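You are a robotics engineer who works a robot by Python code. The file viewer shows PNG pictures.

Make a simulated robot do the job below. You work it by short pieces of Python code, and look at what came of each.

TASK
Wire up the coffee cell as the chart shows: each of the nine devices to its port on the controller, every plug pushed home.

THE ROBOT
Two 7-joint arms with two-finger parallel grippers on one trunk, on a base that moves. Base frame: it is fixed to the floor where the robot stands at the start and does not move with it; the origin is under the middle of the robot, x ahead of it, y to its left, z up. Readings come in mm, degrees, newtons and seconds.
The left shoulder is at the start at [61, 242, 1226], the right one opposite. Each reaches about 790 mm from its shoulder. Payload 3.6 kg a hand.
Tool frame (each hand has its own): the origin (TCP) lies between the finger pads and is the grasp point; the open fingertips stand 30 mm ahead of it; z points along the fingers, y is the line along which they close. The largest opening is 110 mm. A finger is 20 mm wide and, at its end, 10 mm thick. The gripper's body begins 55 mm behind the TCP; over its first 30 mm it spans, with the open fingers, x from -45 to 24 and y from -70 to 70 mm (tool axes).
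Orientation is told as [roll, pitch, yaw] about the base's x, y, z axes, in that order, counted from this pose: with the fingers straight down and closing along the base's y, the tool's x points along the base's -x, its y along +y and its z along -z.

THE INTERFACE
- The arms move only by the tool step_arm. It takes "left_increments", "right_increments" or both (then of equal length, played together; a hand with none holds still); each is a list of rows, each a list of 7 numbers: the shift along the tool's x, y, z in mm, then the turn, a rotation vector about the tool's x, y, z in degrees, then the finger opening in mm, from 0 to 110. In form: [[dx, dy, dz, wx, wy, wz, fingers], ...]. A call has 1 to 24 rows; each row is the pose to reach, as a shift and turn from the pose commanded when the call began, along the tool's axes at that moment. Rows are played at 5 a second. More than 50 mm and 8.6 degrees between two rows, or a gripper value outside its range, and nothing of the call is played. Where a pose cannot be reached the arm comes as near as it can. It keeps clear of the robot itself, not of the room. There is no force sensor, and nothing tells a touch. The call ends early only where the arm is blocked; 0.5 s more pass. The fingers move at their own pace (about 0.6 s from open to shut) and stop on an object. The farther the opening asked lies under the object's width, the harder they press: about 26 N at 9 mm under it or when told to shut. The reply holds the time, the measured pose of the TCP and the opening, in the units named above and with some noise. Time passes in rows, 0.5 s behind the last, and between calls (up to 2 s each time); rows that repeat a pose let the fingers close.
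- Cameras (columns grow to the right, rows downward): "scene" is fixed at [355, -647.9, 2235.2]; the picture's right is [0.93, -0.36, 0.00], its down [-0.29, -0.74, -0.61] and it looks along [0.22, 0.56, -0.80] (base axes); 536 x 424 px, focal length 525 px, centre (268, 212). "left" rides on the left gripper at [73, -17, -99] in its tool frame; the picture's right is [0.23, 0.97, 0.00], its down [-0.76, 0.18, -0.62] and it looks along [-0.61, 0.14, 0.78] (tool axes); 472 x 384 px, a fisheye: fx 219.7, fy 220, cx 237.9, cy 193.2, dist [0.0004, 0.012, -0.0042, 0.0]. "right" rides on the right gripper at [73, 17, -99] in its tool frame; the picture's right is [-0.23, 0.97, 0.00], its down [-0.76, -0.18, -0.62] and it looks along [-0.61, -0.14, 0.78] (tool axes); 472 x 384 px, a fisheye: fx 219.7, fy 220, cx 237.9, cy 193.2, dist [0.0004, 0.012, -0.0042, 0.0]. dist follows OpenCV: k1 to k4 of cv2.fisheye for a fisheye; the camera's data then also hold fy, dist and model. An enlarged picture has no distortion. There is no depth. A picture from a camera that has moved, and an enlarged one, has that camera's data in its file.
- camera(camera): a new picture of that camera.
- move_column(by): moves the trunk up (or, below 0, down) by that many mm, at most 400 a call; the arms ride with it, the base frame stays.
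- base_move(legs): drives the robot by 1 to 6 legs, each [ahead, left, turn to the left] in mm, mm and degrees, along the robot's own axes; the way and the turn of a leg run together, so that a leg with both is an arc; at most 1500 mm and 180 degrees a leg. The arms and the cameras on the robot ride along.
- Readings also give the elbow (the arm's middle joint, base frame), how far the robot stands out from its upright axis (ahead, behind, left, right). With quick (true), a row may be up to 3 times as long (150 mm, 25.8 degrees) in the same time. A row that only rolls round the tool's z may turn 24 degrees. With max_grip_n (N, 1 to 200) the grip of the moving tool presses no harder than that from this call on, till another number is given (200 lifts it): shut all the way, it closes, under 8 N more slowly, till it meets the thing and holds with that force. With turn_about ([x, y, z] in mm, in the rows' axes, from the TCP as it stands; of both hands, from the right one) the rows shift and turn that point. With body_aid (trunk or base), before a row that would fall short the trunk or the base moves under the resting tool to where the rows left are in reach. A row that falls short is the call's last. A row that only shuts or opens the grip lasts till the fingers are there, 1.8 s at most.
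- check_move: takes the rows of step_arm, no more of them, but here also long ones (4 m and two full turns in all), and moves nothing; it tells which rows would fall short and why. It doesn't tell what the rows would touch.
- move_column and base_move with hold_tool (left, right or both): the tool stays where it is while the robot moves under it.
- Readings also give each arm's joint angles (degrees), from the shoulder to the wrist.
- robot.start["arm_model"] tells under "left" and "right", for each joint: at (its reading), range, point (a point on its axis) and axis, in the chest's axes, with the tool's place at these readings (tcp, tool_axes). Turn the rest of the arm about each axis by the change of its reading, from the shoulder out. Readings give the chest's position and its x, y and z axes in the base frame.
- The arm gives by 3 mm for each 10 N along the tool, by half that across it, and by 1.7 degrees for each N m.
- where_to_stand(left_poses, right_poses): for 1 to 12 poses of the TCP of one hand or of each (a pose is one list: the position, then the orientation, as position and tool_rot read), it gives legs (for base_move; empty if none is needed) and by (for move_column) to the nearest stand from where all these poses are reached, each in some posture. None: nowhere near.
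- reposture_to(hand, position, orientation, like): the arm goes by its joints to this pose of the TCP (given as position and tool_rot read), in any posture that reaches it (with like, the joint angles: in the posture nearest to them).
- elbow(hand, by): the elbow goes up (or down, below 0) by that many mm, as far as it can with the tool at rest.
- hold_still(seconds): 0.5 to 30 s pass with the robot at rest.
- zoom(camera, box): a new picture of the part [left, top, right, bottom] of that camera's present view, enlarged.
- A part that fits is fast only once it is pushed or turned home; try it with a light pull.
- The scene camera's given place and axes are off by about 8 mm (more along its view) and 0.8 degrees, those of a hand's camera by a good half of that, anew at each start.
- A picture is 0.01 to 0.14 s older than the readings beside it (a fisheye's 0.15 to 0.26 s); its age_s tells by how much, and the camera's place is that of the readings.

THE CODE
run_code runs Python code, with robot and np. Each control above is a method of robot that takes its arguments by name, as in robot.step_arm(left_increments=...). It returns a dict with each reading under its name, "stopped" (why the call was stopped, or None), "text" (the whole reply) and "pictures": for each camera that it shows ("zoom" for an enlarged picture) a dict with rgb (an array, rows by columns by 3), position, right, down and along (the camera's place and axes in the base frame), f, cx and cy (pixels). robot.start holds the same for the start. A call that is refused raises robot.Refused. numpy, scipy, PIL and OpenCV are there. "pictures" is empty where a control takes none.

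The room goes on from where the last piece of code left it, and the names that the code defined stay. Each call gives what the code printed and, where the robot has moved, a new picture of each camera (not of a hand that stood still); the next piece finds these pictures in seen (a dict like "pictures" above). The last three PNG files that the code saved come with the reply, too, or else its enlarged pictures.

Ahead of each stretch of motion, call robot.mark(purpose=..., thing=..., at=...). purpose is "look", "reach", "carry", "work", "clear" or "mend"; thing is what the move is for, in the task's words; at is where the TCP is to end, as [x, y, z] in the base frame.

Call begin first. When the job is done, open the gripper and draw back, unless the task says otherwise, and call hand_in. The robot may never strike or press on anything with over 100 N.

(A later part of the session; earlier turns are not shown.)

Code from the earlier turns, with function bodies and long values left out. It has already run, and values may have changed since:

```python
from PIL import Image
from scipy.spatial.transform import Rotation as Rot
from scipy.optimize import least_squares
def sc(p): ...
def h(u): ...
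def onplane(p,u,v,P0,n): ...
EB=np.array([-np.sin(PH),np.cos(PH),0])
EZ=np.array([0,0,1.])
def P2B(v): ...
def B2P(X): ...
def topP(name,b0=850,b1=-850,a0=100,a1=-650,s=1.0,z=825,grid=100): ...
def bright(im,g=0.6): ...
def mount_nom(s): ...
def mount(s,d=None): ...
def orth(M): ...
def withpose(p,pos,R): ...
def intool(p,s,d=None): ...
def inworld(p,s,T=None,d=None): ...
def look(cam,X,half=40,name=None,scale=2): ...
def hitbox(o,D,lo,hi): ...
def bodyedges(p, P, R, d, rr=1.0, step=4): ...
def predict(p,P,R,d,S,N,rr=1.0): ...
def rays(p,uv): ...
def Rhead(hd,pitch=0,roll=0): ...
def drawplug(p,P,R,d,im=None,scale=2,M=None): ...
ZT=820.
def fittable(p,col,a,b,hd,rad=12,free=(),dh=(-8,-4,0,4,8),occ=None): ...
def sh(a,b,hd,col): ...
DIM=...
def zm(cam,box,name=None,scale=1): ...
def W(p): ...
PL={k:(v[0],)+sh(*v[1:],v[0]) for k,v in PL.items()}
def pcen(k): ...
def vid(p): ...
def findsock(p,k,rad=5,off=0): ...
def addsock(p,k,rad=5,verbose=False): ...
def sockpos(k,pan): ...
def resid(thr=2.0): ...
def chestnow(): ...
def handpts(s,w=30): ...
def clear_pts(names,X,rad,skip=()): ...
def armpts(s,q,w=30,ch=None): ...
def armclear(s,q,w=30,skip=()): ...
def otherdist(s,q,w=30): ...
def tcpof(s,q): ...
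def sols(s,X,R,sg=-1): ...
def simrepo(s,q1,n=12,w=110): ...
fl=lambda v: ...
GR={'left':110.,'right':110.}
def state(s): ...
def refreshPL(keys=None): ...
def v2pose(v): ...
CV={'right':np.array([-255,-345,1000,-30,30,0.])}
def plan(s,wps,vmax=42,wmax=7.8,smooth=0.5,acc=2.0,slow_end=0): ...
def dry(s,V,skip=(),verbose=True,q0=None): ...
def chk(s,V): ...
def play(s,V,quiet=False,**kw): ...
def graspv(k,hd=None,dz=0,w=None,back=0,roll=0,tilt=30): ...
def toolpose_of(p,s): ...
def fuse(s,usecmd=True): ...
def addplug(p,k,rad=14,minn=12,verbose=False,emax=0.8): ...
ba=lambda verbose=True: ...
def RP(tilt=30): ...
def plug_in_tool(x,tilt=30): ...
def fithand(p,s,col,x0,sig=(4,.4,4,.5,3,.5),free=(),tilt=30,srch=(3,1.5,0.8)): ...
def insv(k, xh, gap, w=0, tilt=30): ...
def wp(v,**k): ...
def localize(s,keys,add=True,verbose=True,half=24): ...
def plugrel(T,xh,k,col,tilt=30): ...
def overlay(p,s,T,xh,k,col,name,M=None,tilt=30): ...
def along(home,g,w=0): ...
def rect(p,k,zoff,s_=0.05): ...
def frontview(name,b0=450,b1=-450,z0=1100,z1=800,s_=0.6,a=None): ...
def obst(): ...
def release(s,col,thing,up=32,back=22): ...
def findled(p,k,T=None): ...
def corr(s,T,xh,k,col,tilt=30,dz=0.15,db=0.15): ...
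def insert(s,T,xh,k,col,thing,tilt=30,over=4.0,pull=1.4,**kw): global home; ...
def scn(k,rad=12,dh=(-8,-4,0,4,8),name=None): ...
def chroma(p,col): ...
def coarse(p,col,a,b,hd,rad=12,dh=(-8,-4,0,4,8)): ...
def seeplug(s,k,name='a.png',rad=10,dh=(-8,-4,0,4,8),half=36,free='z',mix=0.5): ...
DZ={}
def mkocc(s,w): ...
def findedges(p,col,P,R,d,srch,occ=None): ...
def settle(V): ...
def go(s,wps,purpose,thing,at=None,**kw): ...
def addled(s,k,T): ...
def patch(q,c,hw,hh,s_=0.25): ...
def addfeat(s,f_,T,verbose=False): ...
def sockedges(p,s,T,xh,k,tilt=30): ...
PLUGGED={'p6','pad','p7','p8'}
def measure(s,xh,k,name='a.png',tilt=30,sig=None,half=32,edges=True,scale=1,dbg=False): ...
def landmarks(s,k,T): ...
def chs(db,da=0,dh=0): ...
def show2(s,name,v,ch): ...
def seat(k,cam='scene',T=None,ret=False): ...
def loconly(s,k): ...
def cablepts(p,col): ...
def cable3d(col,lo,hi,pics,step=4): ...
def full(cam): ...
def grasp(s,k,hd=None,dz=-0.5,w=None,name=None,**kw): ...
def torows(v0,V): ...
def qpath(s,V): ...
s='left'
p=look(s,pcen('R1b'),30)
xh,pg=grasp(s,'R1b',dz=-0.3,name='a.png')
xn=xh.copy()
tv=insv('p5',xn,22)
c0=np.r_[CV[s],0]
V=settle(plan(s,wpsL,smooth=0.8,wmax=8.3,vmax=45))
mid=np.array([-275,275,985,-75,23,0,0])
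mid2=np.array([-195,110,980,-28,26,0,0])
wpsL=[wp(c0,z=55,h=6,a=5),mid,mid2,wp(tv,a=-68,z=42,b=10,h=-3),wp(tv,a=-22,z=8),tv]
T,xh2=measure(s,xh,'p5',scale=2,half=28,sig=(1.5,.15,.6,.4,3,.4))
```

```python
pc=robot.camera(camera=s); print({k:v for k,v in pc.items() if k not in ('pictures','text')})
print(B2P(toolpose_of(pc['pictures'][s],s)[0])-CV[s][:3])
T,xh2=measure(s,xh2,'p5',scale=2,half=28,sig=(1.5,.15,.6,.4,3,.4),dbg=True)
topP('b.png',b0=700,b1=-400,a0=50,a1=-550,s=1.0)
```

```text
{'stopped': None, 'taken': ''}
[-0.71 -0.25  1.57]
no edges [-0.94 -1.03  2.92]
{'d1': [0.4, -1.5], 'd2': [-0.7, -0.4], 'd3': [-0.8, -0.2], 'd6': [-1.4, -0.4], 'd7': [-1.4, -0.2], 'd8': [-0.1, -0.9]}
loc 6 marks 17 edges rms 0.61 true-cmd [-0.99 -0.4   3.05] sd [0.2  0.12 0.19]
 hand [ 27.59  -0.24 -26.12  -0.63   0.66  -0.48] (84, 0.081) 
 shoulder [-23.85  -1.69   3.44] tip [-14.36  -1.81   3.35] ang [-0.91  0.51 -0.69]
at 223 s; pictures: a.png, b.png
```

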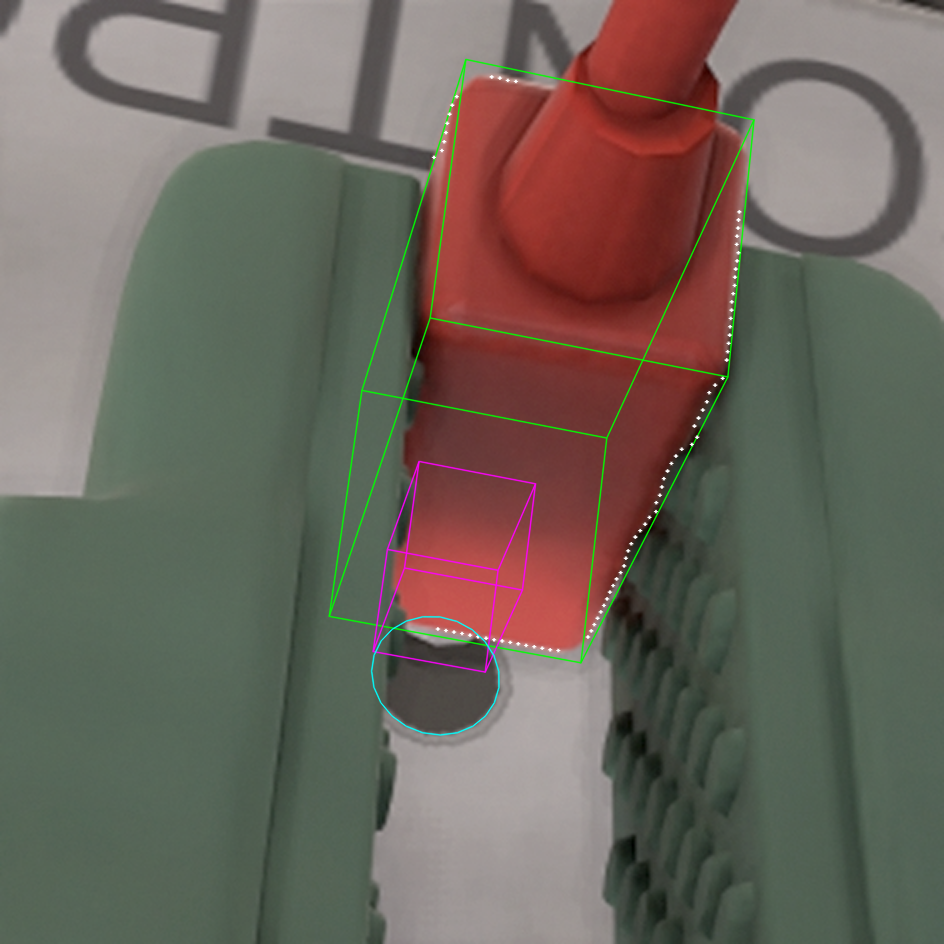

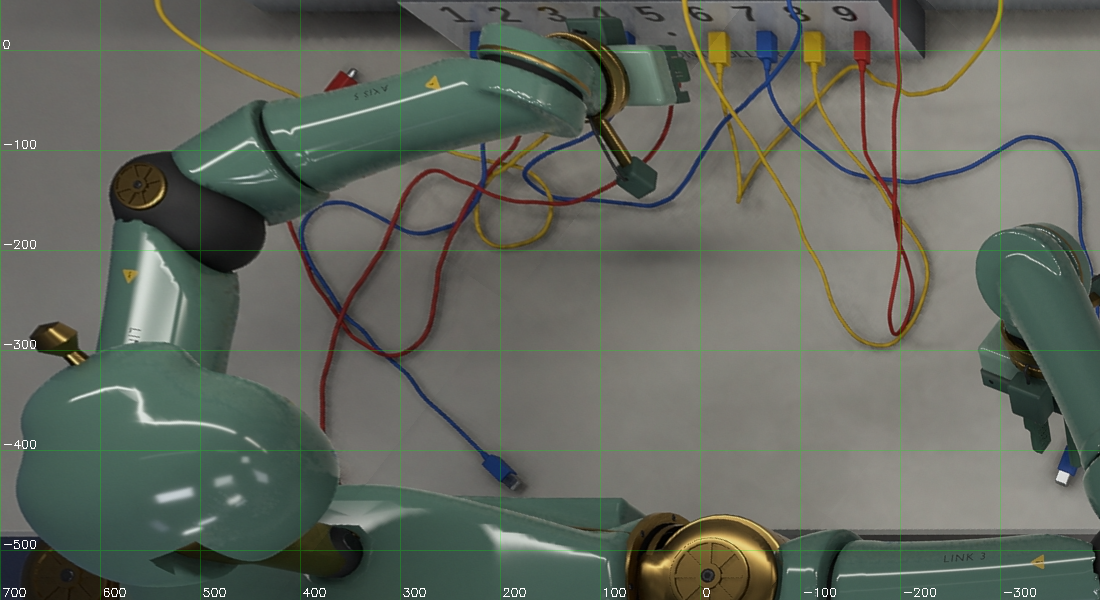

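```python
home,g0=corr(s,T,xh2,'p5','r',30,dz=0.3,db=0.05); print(home,g0,DIM['r'])
V=np.array([along(home,g) for g in (19,14.5,13)])
robot.mark(purpose='work',thing='red plug into port 5',at=fl(P2B(home[:3])))
dry(s,V); r=play(s,V); fuse(s,False)
T2,xh3=measure(s,xh2,'p5',scale=2,half=28,sig=(1.5,.15,.6,.4,3,.4),edges=False)
```

```text
[-35.61   1.36 893.77   0.62  30.51   0.64   0.  ] 23.85422298373281 {'L': 27.6, 'W': 11.65, 'H': 11.65, 'n': 9.5, 'nw': 5.5, 'nh': 5.5}
rows 3 ikerr 0.2 margin 24 qend [ 97   1 -93  70  83 -91 101] other 338 {'ctrl': (16.0, 'tip', 2), 'devs': (34.3, 'box', 2), 'table': (41.8, 'tip', 0)}
left t=223.4 P=[-48.31   2.96 893.1 ] w=10.8 q=[ 97   2 -93  70  83 -91 101] chest z 1118.3 err(panel)=[ 0.3   1.63 -0.67] rot=[-0.09 -0.12 -0.12]
loc 3 marks 0 edges rms 0.59 true-cmd [-1.67  0.54  0.85] sd [0.29 0.45 0.21]
 hand [ 27.49  -0.25 -26.06  -0.6    0.67  -0.44] (91, 0.076) 
 shoulder [-13.77   1.07  -1.84] tip [-4.27  1.06 -1.84] ang [-0.09  0.   -0.06]
at 223 s; pictures: scene, left, a.png
```

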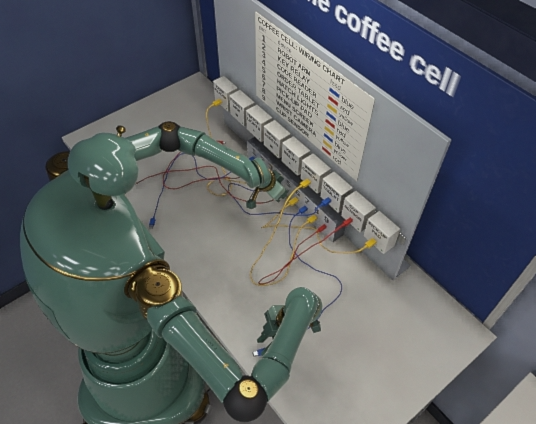

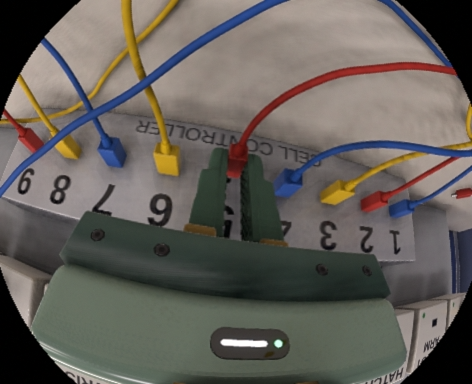

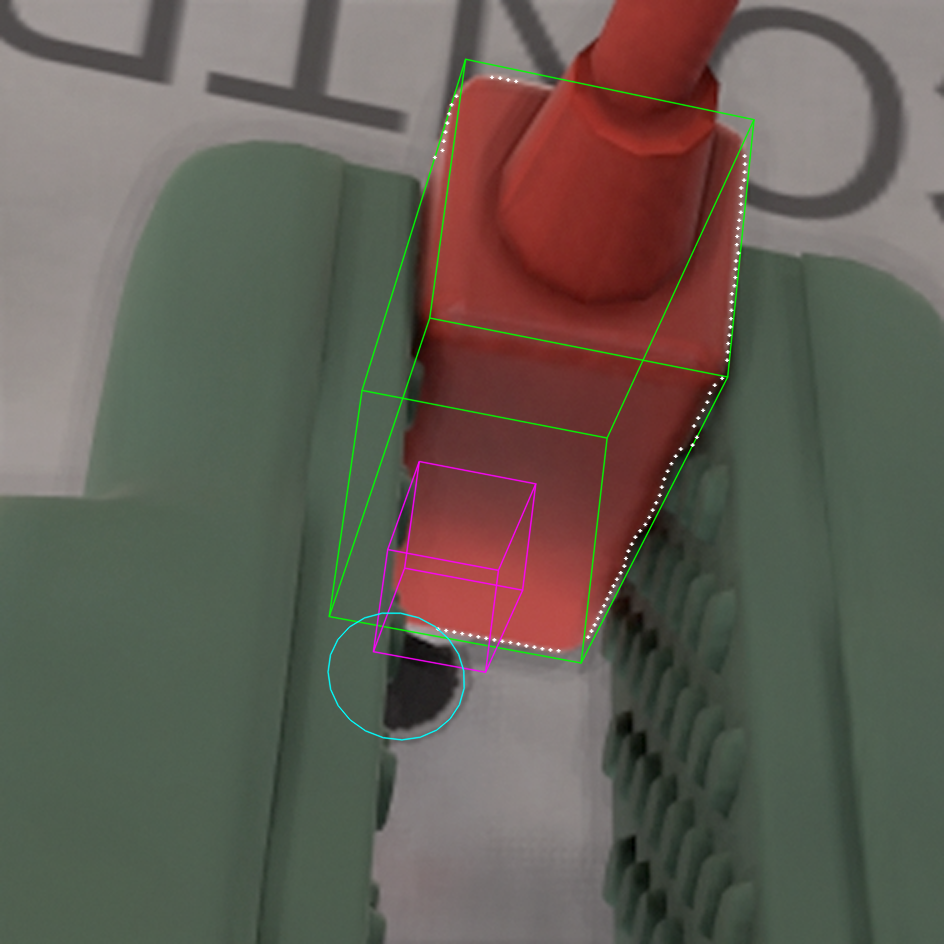

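```python
r=robot.hold_still(seconds=0.5)
pc=robot.camera(camera=s)['pictures'][s]; print(pc.get('age_s'),B2P(toolpose_of(pc,s)[0])-CV[s][:3])
T2,xh3=measure(s,xh3,'p5',scale=2,half=28,sig=(1.5,.15,.6,.4,3,.4),dbg=True)
```

```text
0.202 [ 1.24  0.2  -0.69]
no edges [-0.44  0.25 -0.01]
{'d1': [0.0, -1.1], 'd8': [-0.4, -0.8], 'd9': [-0.1, -0.5]}
loc 3 marks 13 edges rms 0.52 true-cmd [-0.43  0.91  0.24] sd [0.15 0.12 0.17]
 hand [ 27.52  -0.24 -26.08  -0.58   0.64  -0.41] (91, 0.069) 
 shoulder [-12.45   1.36  -2.41] tip [-2.95  1.34 -2.38] ang [-0.08 -0.14 -0.17]
at 224 s; pictures: scene, a.png
```

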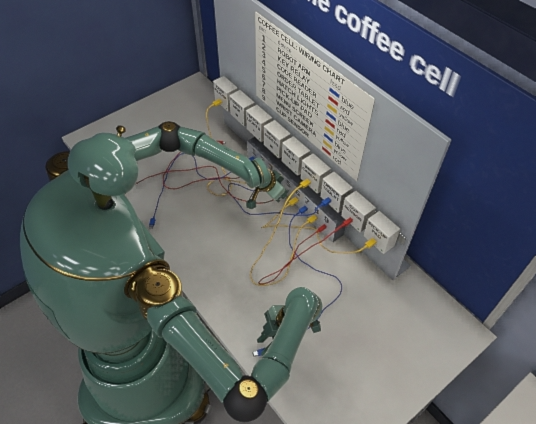

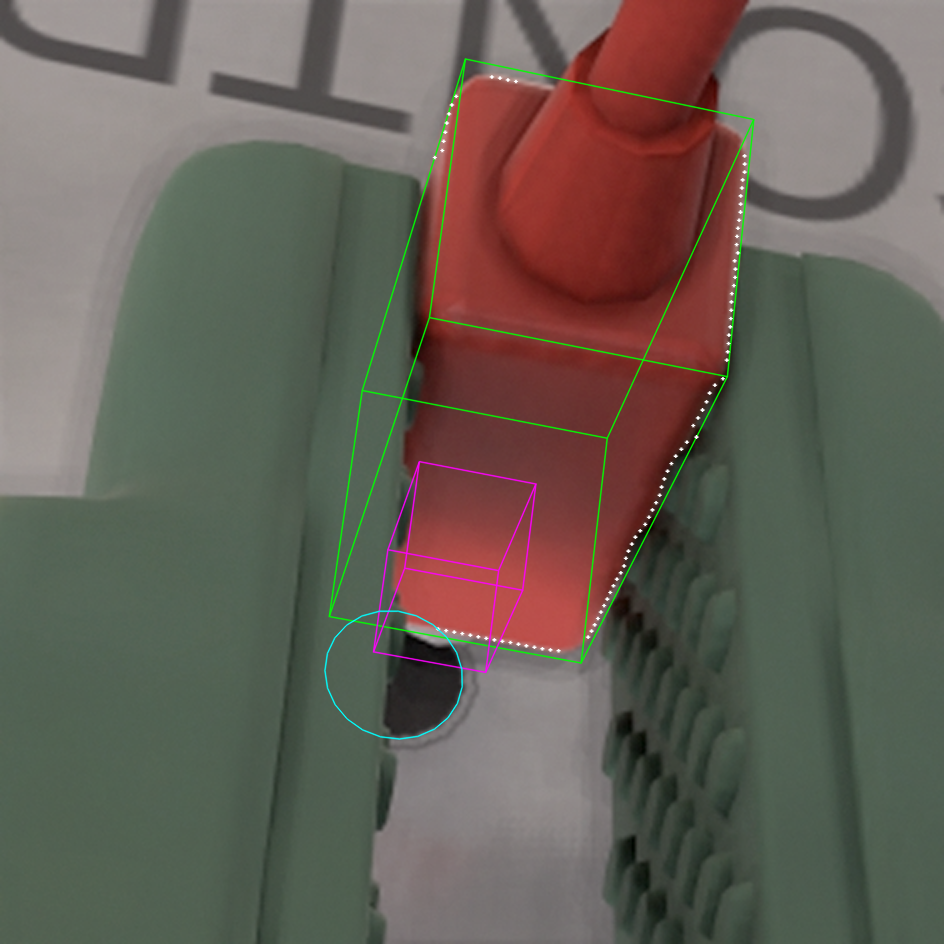

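```python
insert(s,T2,xh3,'p5','r','red plug into port 5, then a light pull',db=0.05,dz=0.3,over=4.5,pull=1.5)
T,xh4=measure(s,xh3,'p5',edges=False)
```

```text
left t=226.8 P=[-36.31   0.14 896.4 ] w=10.8 q=[ 97   0 -92  66  83 -90  98] chest z 1118.8 err(panel)=[ 1.29  0.21 -0.15] rot=[-0.05 -0.16 -0.28]
loc 6 marks 0 edges rms 0.45 true-cmd [1.19 0.24 0.14] sd [0.21 0.21 0.15]
 hand [ 27.5   -0.21 -26.15  -0.43   0.8   -0.16] (81, 0.063) 
 shoulder [ 0.06 -0.48  0.09] tip [ 9.56 -0.44  0.05] ang [0.39 0.24 0.24]
at 227 s; pictures: scene, left, a.png
```

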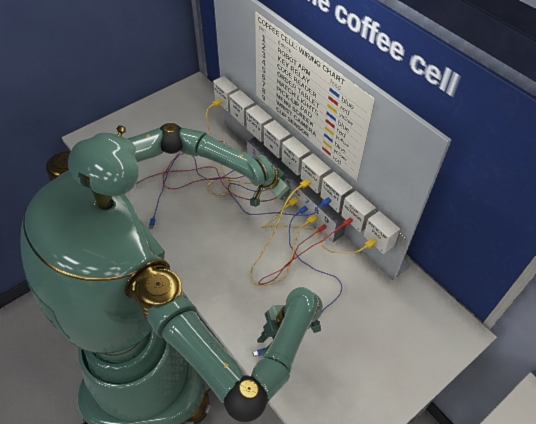

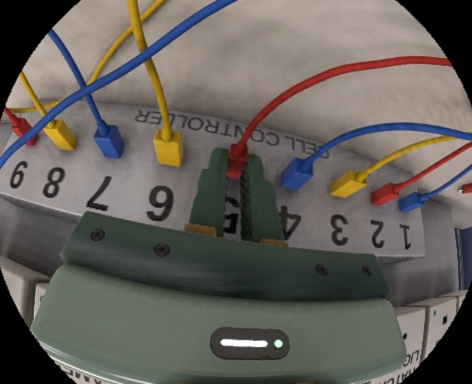

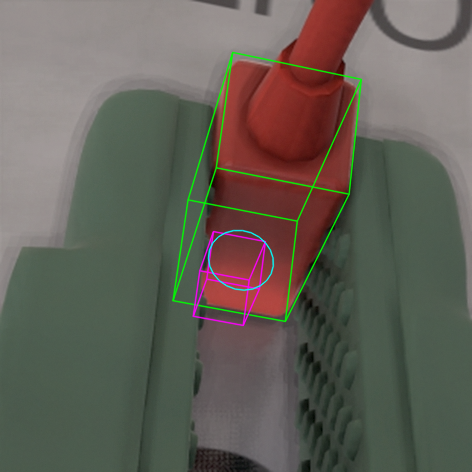

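```python
PLUGGED.add('p5')
release(s,'r','red plug at port 5'); fuse(s)
p=look('scene',P2B([-410,370,826]),70); Image.fromarray(p['rgb']).save('b.png')
pr=look('right',P2B([-420,370,826]),110); Image.fromarray(pr['rgb']).resize((944,int(944*pr['rgb'].shape[0]/pr['rgb'].shape[1])),Image.LANCZOS).save('a.png'); print(pr['rgb'].shape,B2P(pr['position']))
```

```text
(472, 472, 3) [-298.8  -431.07  930.2 ]
at 228 s; pictures: scene, left, b.png, a.png
```

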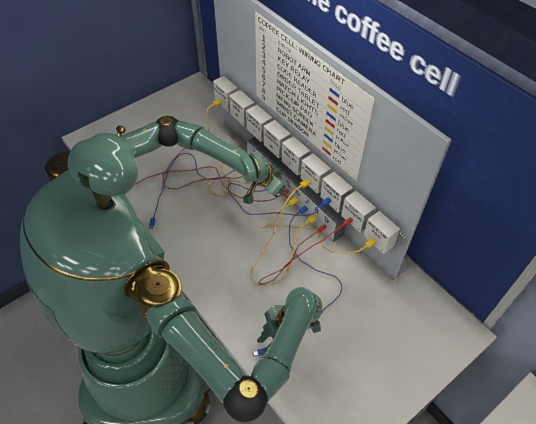

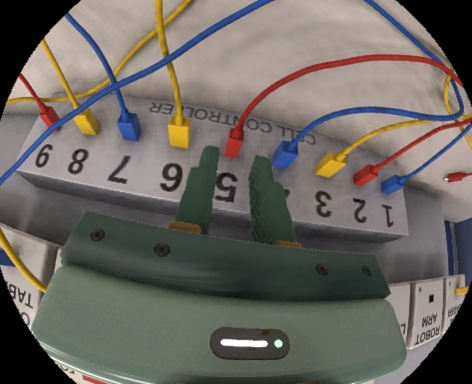

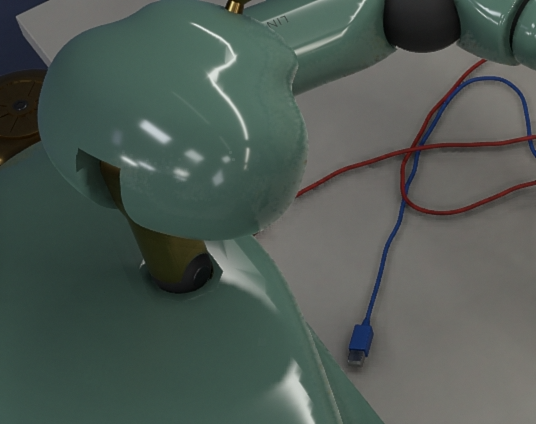

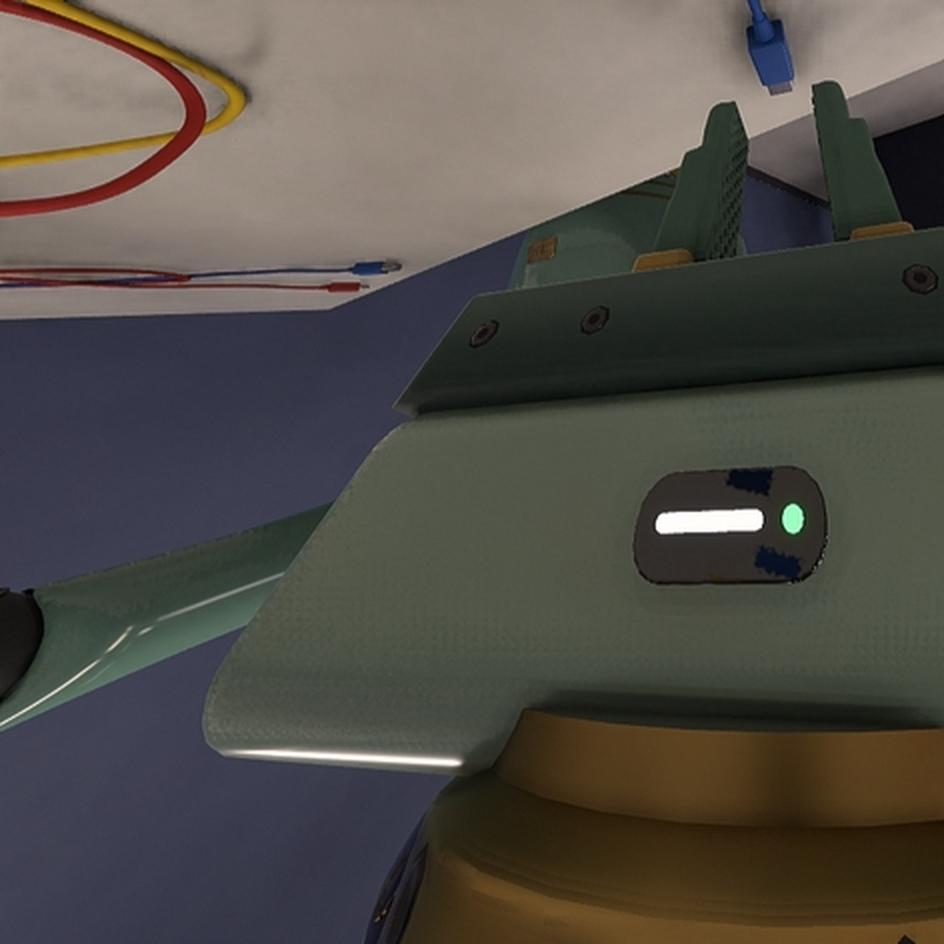

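```python
pr=look('right',P2B([-425,370,826]),22); Image.fromarray(pr['rgb']).resize((944,944),Image.LANCZOS).save('a.png')
p=look('scene',P2B([-410,370,826]),22); Image.fromarray(p['rgb']).resize((1072,848),Image.LANCZOS).save('b.png')
```

```text
at 228 s; pictures: a.png, b.png
```

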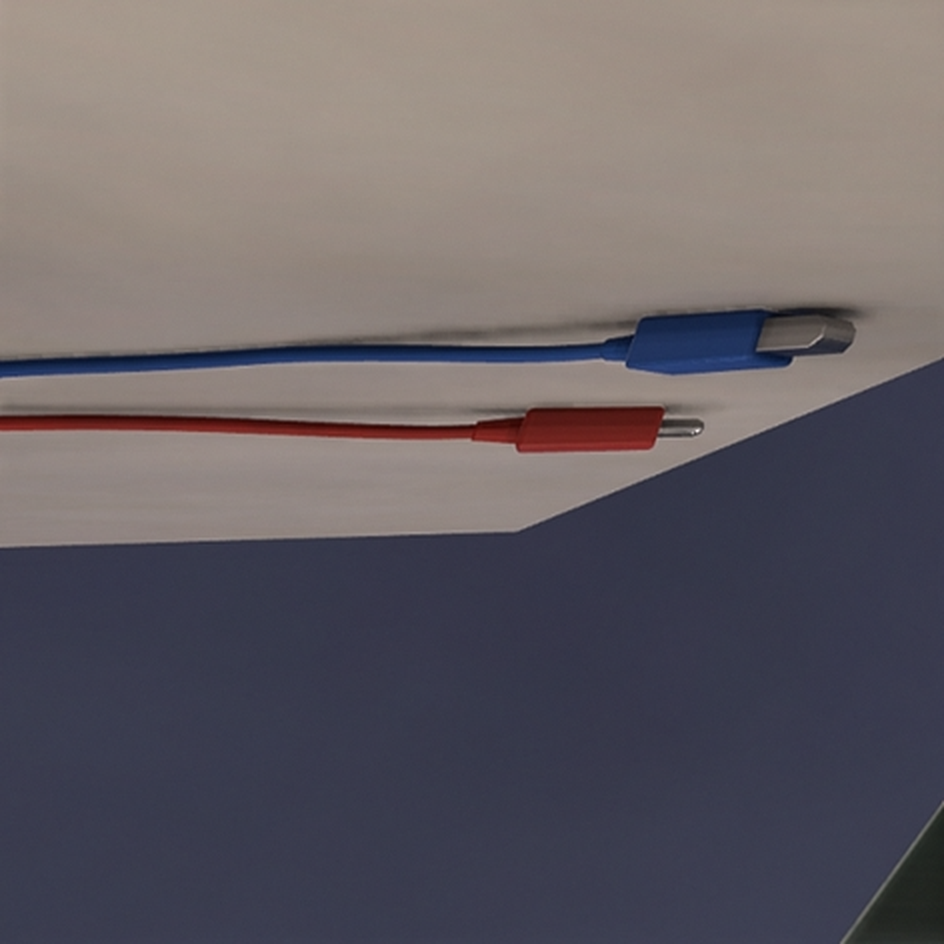

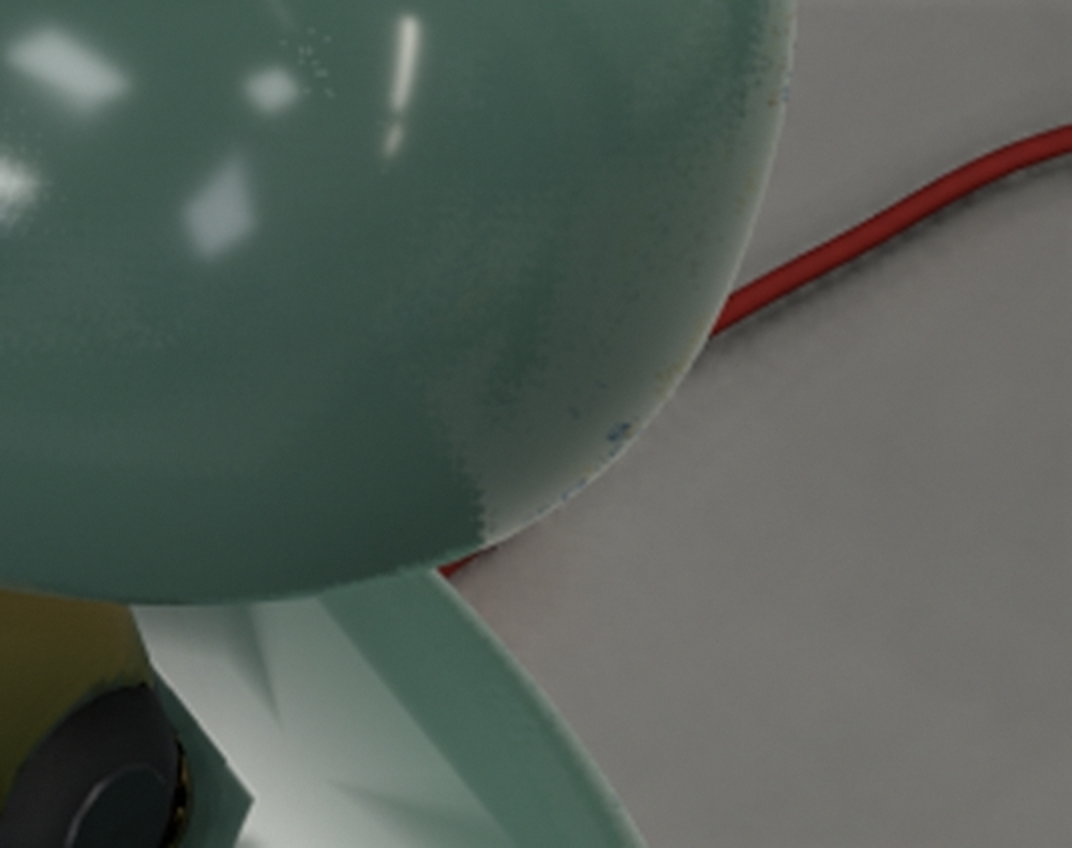

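```python
qs=sc(p); qr=inworld(pr,'right')
for u,v in ((445,576),(495,548)): print('scene edge',B2P(onplane(qs,u/2,v/2,[0,0,ZT+1],EZ)))
for u,v in ((720,315),(900,220),(1060,140)): print('scene cable',B2P(onplane(qs,u/2,v/2,[0,0,ZT+3],EZ)))
for nm,u,v in (('tip',703,428),('shoulder',660,428),('rear',522,430),('boot',475,433),('blue sh',780,338)):
    print(nm,B2P(onplane(qr,u/2,v/2,[0,0,ZT+6],EZ)),[B2P(onplane(qr,u/2,v/2,P2B([0,b,0]),EB)).round(1) for b in ((365,375) if nm[0:2]!='bl' else (190,))])
```

```text
scene edge [-433.44  362.05  821.99]
scene edge [-425.41  362.16  821.99]
scene cable [-379.47  378.3   823.99]
scene cable [-350.21  377.88  823.99]
scene cable [-324.34  376.77  823.99]
tip [-451.48  351.04  826.99] [array([-454.2,  365. ,  825.2]), array([-456.1,  375. ,  823.9])]
shoulder [-442.35  351.28  826.99] [array([-444.8,  365. ,  825.2]), array([-446.6,  375. ,  823.9])]
rear [-415.45  356.35  826.99] [array([-416.7,  365. ,  825.9]), array([-418.1,  375. ,  824.6])]
boot [-407.57  363.03  826.99] [array([-407.8,  365. ,  826.7]), array([-409.2,  375. ,  825.5])]
blue sh [-428.12  183.14  826.99] [array([-429.5,  190. ,  825.9])]
at 228 s; pictures: none, as the robot has not moved
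```

```python
PL['R1a']=('r',-444,366,-172)
g=graspv('R1a'); c0=np.r_[CV[s],GR[s]]; print(g,c0)
mid=np.array([-255,210,1000,-65,23,0,g[6]]); mid2=np.array([-360,345,960,-130,22,0,g[6]])
wpsL=[wp(c0,a=-65,b=25,z=30,h=-12),mid,mid2,wp(g,z=55,h=7,t=-2),wp(g,z=28)]
V=settle(plan(s,wpsL,smooth=0.8,wmax=8.3,vmax=45)); dry(s,V); Q=qpath(s,np.r_[V,[g]]); print(Q.round(0)); print(chk(s,np.r_[V[1:],[g]])['text'] if len(V)<=24 else len(V))
```

```text
[-416.31  369.89  853.27 -172.     30.      0.     25.65] [-59.6   -0.07 928.55   0.74  30.36   0.7   22.65]
rows 25 ikerr 0.3 margin 10 qend [  76   83  -77  134  146 -122  -79] other 337 {'ctrl': (35.8, 'tip', 0), 'devs': (50.4, 'box', 0), 'table': (29.3, 'tip', 24)}
[[ -68.    4.  933.   -1.   30.  101.    4.  -91.   78.   89.  -97.  105.    0.]
 [ -94.   15.  944.   -6.   30.  102.    9.  -90.   88.   90.  -98.  105.    0.]
 [-125.   34.  957.  -13.   30.  103.   16.  -89.  100.   92.  -98.  102.    0.]
 [-148.   59.  966.  -21.   29.  103.   23.  -87.  108.   94.  -97.   95.    0.]
 [-167.   86.  972.  -29.   28.  102.   30.  -85.  115.   97.  -95.   86.    0.]
 [-187.  113.  978.  -37.   27.  101.   37.  -82.  120.  101.  -94.   75.    0.]
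 [-206.  141.  984.  -45.   26.  101.   44.  -79.  124.  107.  -93.   64.    0.]
 [-225.  168.  990.  -53.   25.  100.   50.  -77.  127.  113.  -93.   52.    0.]
 [-244.  194.  995.  -61.   24.   99.   56.  -74.  129.  120.  -93.   41.    0.]
 [-260.  216.  996.  -69.   23.   98.   61.  -72.  131.  125.  -94.   29.    0.]
 [-274.  234.  993.  -77.   23.   96.   66.  -71.  131.  130.  -95.   18.    0.]
 [-287.  251.  988.  -85.   23.   94.   69.  -70.  132.  134.  -96.    7.    0.]
 [-300.  268.  983.  -93.   23.   92.   73.  -69.  132.  138.  -98.   -3.    0.]
 [-313.  284.  978. -101.   22.   91.   76.  -68.  132.  142. -101.  -13.    0.]
 [-326.  301.  973. -109.   22.   90.   79.  -68.  132.  145. -104.  -23.    0.]
 [-339.  318.  968. -117.   22.   88.   81.  -68.  132.  148. -107.  -32.    0.]
 [-352.  333.  962. -125.   22.   87.   84.  -68.  132.  150. -110.  -40.    0.]
 [-365.  345.  955. -133.   23.   86.   85.  -69.  132.  152. -113.  -48.    0.]
 [-377.  352.  944. -141.   24.   84.   86.  -70.  133.  152. -115.  -56.    0.]
 [-390.  358.  932. -149.   25.   83.   87.  -72.  133.  152. -117.  -62.    0.]
 [-402.  364.  920. -157.   27.   81.   87.  -73.  134.  151. -119.  -68.    0.]
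 [-412.  368.  904. -164.   28.   79.   86.  -75.  134.  149. -120.  -74.    0.]
 [-415.  370.  887. -170.   30.   77.   84.  -76.  134.  147. -121.  -78.    0.]
 [-416.  370.  882. -172.   30.   76.   83.  -77.  134.  146. -121.  -79.    0.]
 [-416.  370.  881. -172.   30.   76.   83.  -77.  134.  146. -122.  -79.    0.]
 [-416.  370.  853. -172.   30.   72.   82.  -79.  132.  138. -116.  -84.    0.]]
25
at 228 s; pictures: none, as the robot has not moved
```

```python
wpsL=[wp(c0,a=-65,b=25,z=30,h=-16),mid,mid2,wp(g,z=55,h=7,t=-2),wp(g,z=30)]
V=settle(plan(s,wpsL,smooth=0.8,wmax=8.45,vmax=46)); print(len(V))
go(s,wpsL,'reach','red plug for HATCH LIGHTS',at=g,smooth=0.8,wmax=8.45,vmax=46)
PL['R1a']=seeplug(s,'R1a',half=32,rad=14,dh=(-12,-8,-4,0,4,8,12))
```

```text
24
rows 24 ikerr 0.2 margin 10 qend [  77   83  -77  134  146 -122  -79] other 338 {'ctrl': (35.1, 'tip', 0), 'devs': (49.6, 'box', 0), 'table': (31.3, 'tip', 23)}
left t=233.7 P=[-416.82  370.35  883.1 ] w=26.1 q=[  73   83  -74  133  146 -122  -79] chest z 1117.2 err(panel)=[-0.51  0.46 -0.17] rot=[-0.2   0.02 -0.1 ]
R1a [-442.72  365.49 -169.41  820.47] (132, 0.9562188717543862) 153 -> [-442.38  365.58]
at 234 s; pictures: scene, left, a.png
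```

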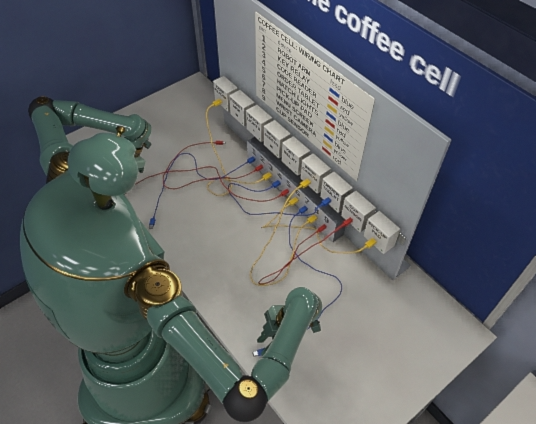

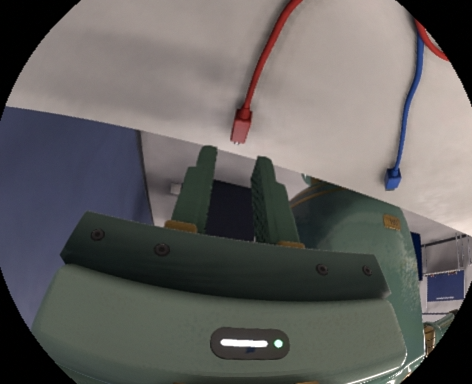

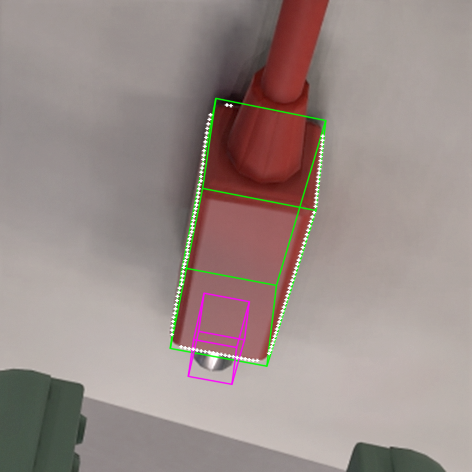

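```python
def fitfree(p,col,a,b,hd,z=ZT,srs=(2.0,1.2,0.8),sz=0.7):
    d=DIM[col]; x=np.array([a,b,hd,z,0,0.]); x0=x.copy(); x0[3]=ZT; sig=np.array([50,50,50,sz,10,3])
    def un(x):
        R=Rhead(x[2])@Rot.from_euler('xy',x[4:6],degrees=True).as_matrix()
        return P2B([x[0],x[1],x[3]+d['H']/2*np.cos(np.radians(x[4]))+d['W']/2*abs(np.sin(np.radians(x[4])))]),R,d
    sp=p['f']/((P2B([a,b,ZT])-p['position'])@p['along'])
    for sr in srs:
        S,N,M=findedges(p,col,*un(x),max(sr*sp,2.5),None)
        so=least_squares(lambda x:np.r_[((predict(p,*un(x),S,N)-M)*N).sum(1)/0.4,(x-x0)/sig],x,loss='soft_l1'); x=so.x
    return x,un(x),M,(len(S),float(np.sqrt(np.mean(so.fun[:len(S)]**2))*0.4))
p=look(s,pcen('R1a'),30); q=W(p); x,m,M,e=fitfree(q,*PL['R1a']); print(x,e)
Image.fromarray(drawplug(q,*m,M=M,scale=2)).save('a.png'); Image.fromarray(p['rgb']).resize((944,944),Image.LANCZOS).save('b.png')
```

```text
[-442.43  365.53 -169.13  820.44    1.43    0.51] (141, 0.931053587578054)
at 234 s; pictures: a.png, b.png
```

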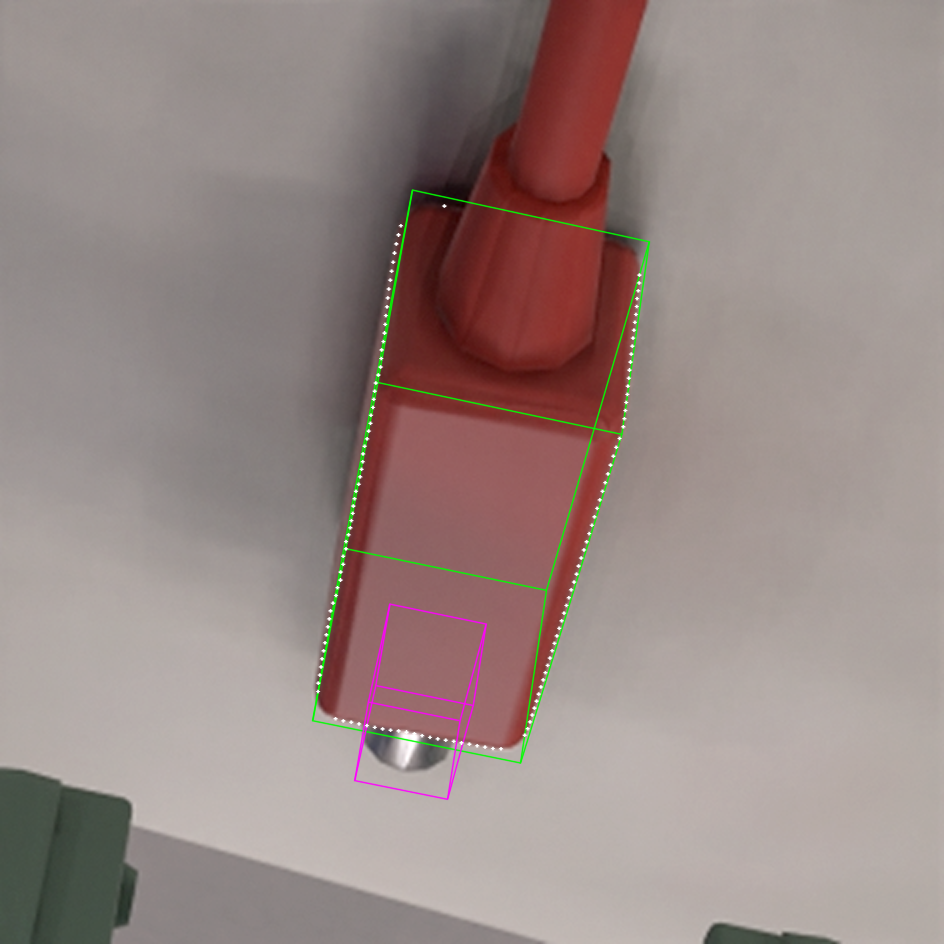

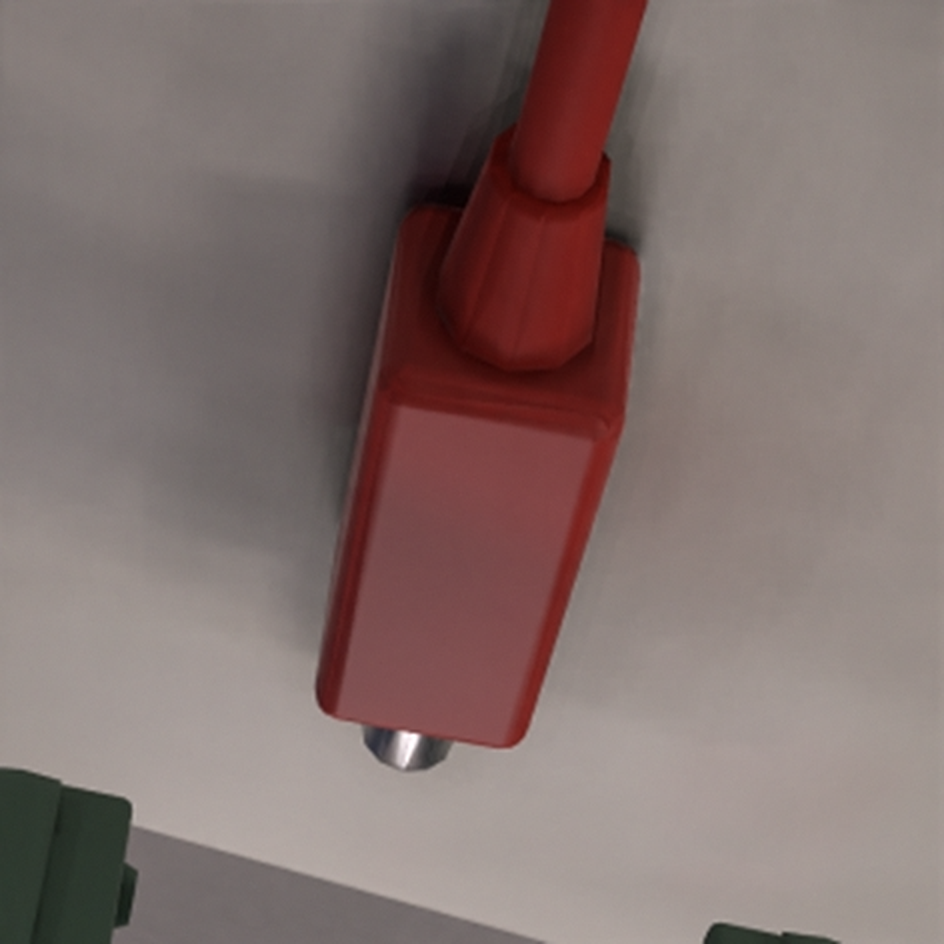

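```python
col='r'; d=DIM[col]; x=np.array([-442.4,365.5,-170.,ZT]); x0=x.copy()
un=lambda x:(P2B([x[0],x[1],x[3]+d['H']/2]),Rhead(x[2]),d)
for sr in (14,8,6):
    S,N,M=findedges(q,col,*un(x),sr,None); keep=N[:,0]>-0.7
    if (M[keep][:,0].mean()<M[~keep][:,0].mean()): keep=N[:,0]<0.7
    S,N,M=S[keep],N[keep],M[keep]
    so=least_squares(lambda x:np.r_[((predict(q,*un(x),S,N)-M)*N).sum(1)/0.4,(x-x0)/[50,50,50,.5]],x,loss='soft_l1'); x=so.x
print(x,len(S),np.sqrt(np.mean(so.fun[:len(S)]**2))*0.4)
Image.fromarray(drawplug(q,*un(x),M=M,scale=1)).save('b.png')
assert abs(x[2]+171)<2.5
PL['R1a']=('r',x[0],x[1],x[2]); DZ['R1a']=x[3]-ZT
xh,pg=grasp(s,'R1a',dz=-0.3,name='a.png')
```

```text
[-442.59  365.69 -169.55  820.54] 81 0.17472579513880626
left t=235.1 P=[-414.73  371.39  852.  ] w=10.9 q=[  69   82  -76  131  138 -116  -83] chest z 1117.2 err(panel)=[ 0.41  1.15 -0.89] rot=[-0.21  0.23 -0.3 ]
off [ 0.05  0.52 -0.38] x0 [ 27.96   0.   -26.16] fit [ 29.23  -0.   -25.59   0.03  -0.99   0.03] (71, 0.08)
at 235 s; pictures: scene, left, b.png, a.png
```

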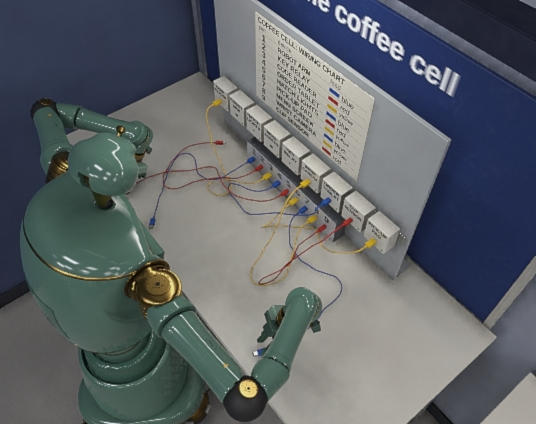

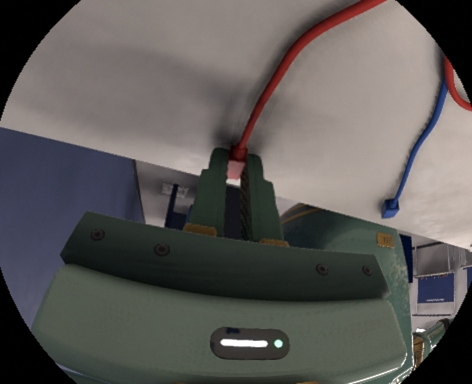

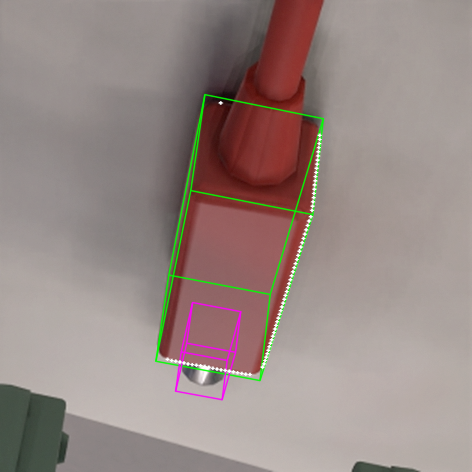

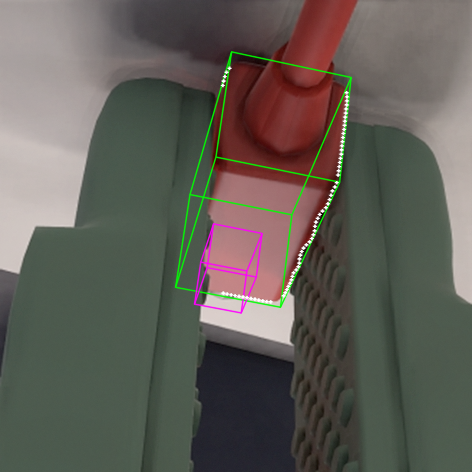

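```python
xn=xh.copy(); xn[3:6]=0
tv=insv('hatch',xn,22); tv[1]-=1; c0=np.r_[CV[s],0]; print(tv,c0)
mid=np.array([-335,345,985,-115,21,0,0]); mid2=np.array([-240,270,1045,-52,23,0,0])
wpsL=[wp(c0,z=55,h=8,a=8,t=-2),mid,mid2,wp(tv,a=-75,z=20,b=12,h=-8,t=-1),wp(tv,a=-20,z=4),tv]
V=settle(plan(s,wpsL,smooth=0.8,wmax=8.45,vmax=46)); dry(s,V); Q=qpath(s,V); print(len(V),Q[:,9].max(),Q[:,8].max()); print(Q.round(0)[::2])
```

```text
[ -60.38  184.01 1031.43    0.14   30.      0.      0.  ] [-415.15  370.24  852.89 -169.55   30.      0.      0.  ]
rows 25 ikerr 0.3 margin 11 qend [ 107   33  -81   95  101 -105   95] other 516 {'table': (10.5, 'tip', 0), 'devs': (27.5, 'tip', 24)}
25 153.15152211621793 132.62983290198702
[[-413.  370.  863. -168.   30.   70.   83.  -75.  132.  140. -116.  -81.    0.]
 [-398.  367.  915. -156.   27.   77.   86.  -70.  132.  151. -118.  -69.    0.]
 [-373.  358.  944. -140.   25.   81.   87.  -67.  131.  153. -115.  -56.    0.]
 [-348.  349.  971. -123.   22.   85.   85.  -65.  130.  153. -113.  -40.    0.]
 [-323.  335.  992. -107.   21.   88.   83.  -63.  129.  151. -110.  -23.    0.]
 [-298.  316. 1008.  -91.   22.   91.   79.  -63.  128.  146. -106.   -6.    0.]
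 [-274.  297. 1024.  -74.   22.   95.   74.  -63.  128.  140. -103.   13.    0.]
 [-249.  277. 1039.  -58.   23.   99.   69.  -65.  127.  134. -103.   34.    0.]
 [-216.  253. 1046.  -42.   24.  103.   62.  -69.  125.  126. -103.   54.    0.]
 [-177.  226. 1049.  -26.   27.  106.   53.  -74.  121.  117. -104.   75.    0.]
 [-134.  200. 1048.  -10.   29.  109.   43.  -79.  113.  110. -106.   93.    0.]
 [ -70.  185. 1034.   -1.   30.  107.   34.  -81.   98.  102. -105.   95.    0.]
 [ -60.  184. 1031.    0.   30.  107.   33.  -81.   95.  101. -105.   95.    0.]]
at 235 s; pictures: none, as the robot has not moved
```

```python
wpsL=[wp(c0,z=50,h=13,a=8,t=-2),mid,mid2,wp(tv,a=-65,z=18,b=12,h=-10,t=-1),wp(tv,a=-20,z=4,h=-2),tv]
V=settle(plan(s,wpsL,smooth=0.8,wmax=8.45,vmax=46)); print(len(V)); print(V[-4:].round(1))
go(s,wpsL,'carry','red plug to HATCH LIGHTS',smooth=0.8,wmax=8.45,vmax=46)
robot.hold_still(seconds=0.5)
T,xh2=measure(s,xh,'hatch',scale=2,half=28,sig=(1.5,.15,.6,.4,3,.4),dbg=True)
```

```text
24
[[ -99.7  191.5 1041.1   -6.2   29.4    0.     0. ]
 [ -70.5  185.7 1034.    -1.4   29.9    0.     0. ]
 [ -61.9  184.3 1031.8   -0.1   30.     0.     0. ]
 [ -60.4  184.  1031.4    0.1   30.     0.     0. ]]
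rows 24 ikerr 0.2 margin 12 qend [ 107   33  -81   95  101 -105   95] other 516 {'table': (8.4, 'tip', 0), 'devs': (27.5, 'tip', 23)}
left t=240.2 P=[ -60.86  185.59 1030.4 ] w=10.9 q=[ 108   33  -83   95  101 -103   94] chest z 1119.5 err(panel)=[-0.48  1.58 -1.03] rot=[ 0.09 -0.29 -0.14]
no edges [-0.17  0.77 -0.34]
{'arm': [-0.2, 0.1], 'menu': [-0.3, -0.4], 'key': [1.4, 0.1], 'led_code': [-0.0, 0.7], 'led_arm': [-1.2, 0.6], 'led_hatch': [-2.8, 0.2], 'led_menu': [-4.1, -0.2], 'd1': [-0.7, -0.2], 'd2': [-2.0, 0.1], 'd3': [-1.5, 0.1], 'd4': [-1.4, -0.2], 'd5': [-0.6, -0.4]}
loc 12 marks 21 edges rms 0.98 true-cmd [-0.16  1.07 -0.4 ] sd [0.08 0.08 0.09]
 hand [ 28.85  -0.34 -25.63  -0.06   0.12  -0.54] (88, 0.081) 
 shoulder [-22.52  -0.33  -0.41] tip [-13.02  -0.44  -0.43] ang [-0.08  0.07 -0.65]
at 241 s; pictures: scene, left, a.png
```

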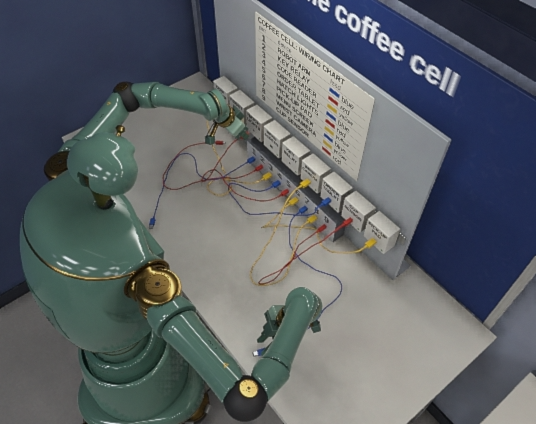

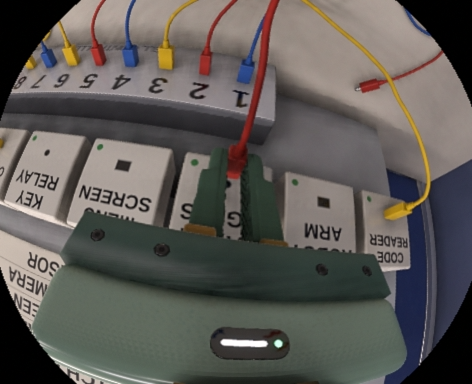

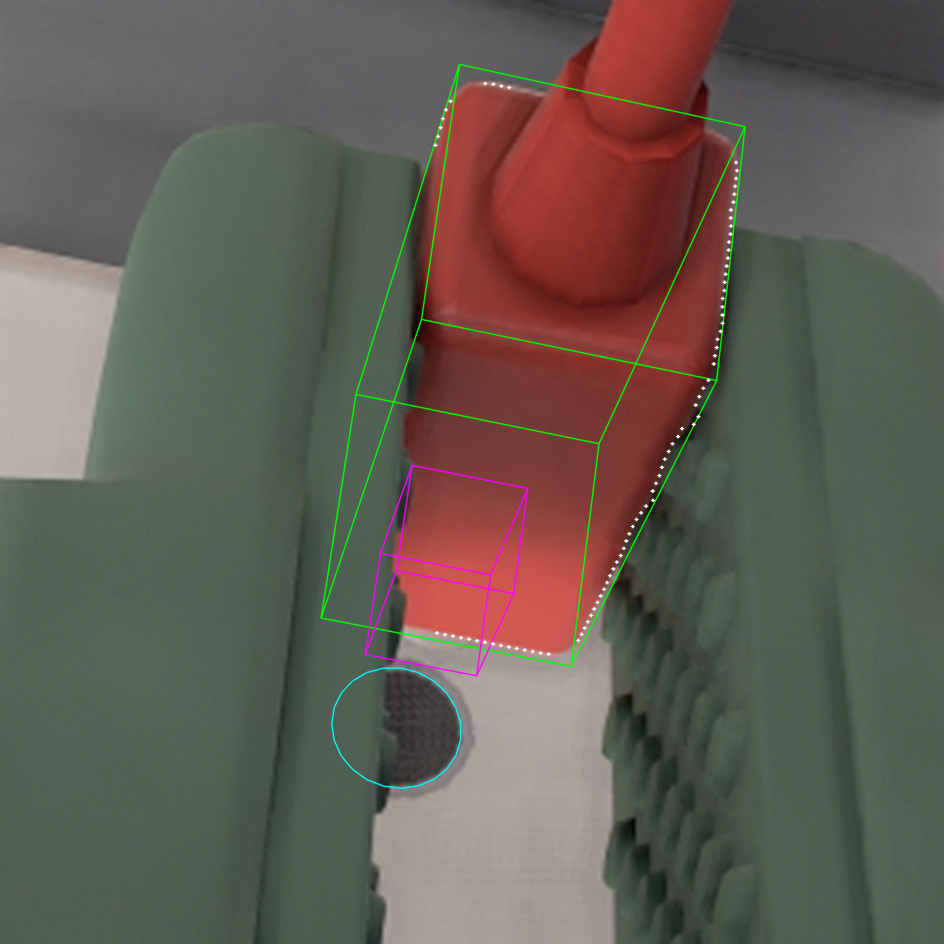

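```python
xh2[4]+=0.5
insert(s,T,xh2,'hatch','r','red plug into HATCH LIGHTS, then a light pull',db=0.05,dz=0.3,over=4.5,pull=1.5)
T,xh4=measure(s,xh2,'hatch',edges=False)
```

```text
left t=243.7 P=[ -38.61  183.85 1030.7 ] w=10.9 q=[ 107   31  -82   90   99 -102   91] chest z 1119.4 err(panel)=[ 1.01 -0.3  -1.16] rot=[ 0.07 -0.11 -0.04]
loc 12 marks 0 edges rms 1.16 true-cmd [ 1.39  0.56 -0.44] sd [0.08 0.13 0.07]
 hand [ 29.09  -0.17 -25.76  -0.02  -0.01  -0.17] (77, 0.059) 
 shoulder [ 0.23 -0.22  0.04] tip [ 9.73 -0.17  0.13] ang [ 0.11 -0.49  0.31]
at 244 s; pictures: scene, left, a.png
```

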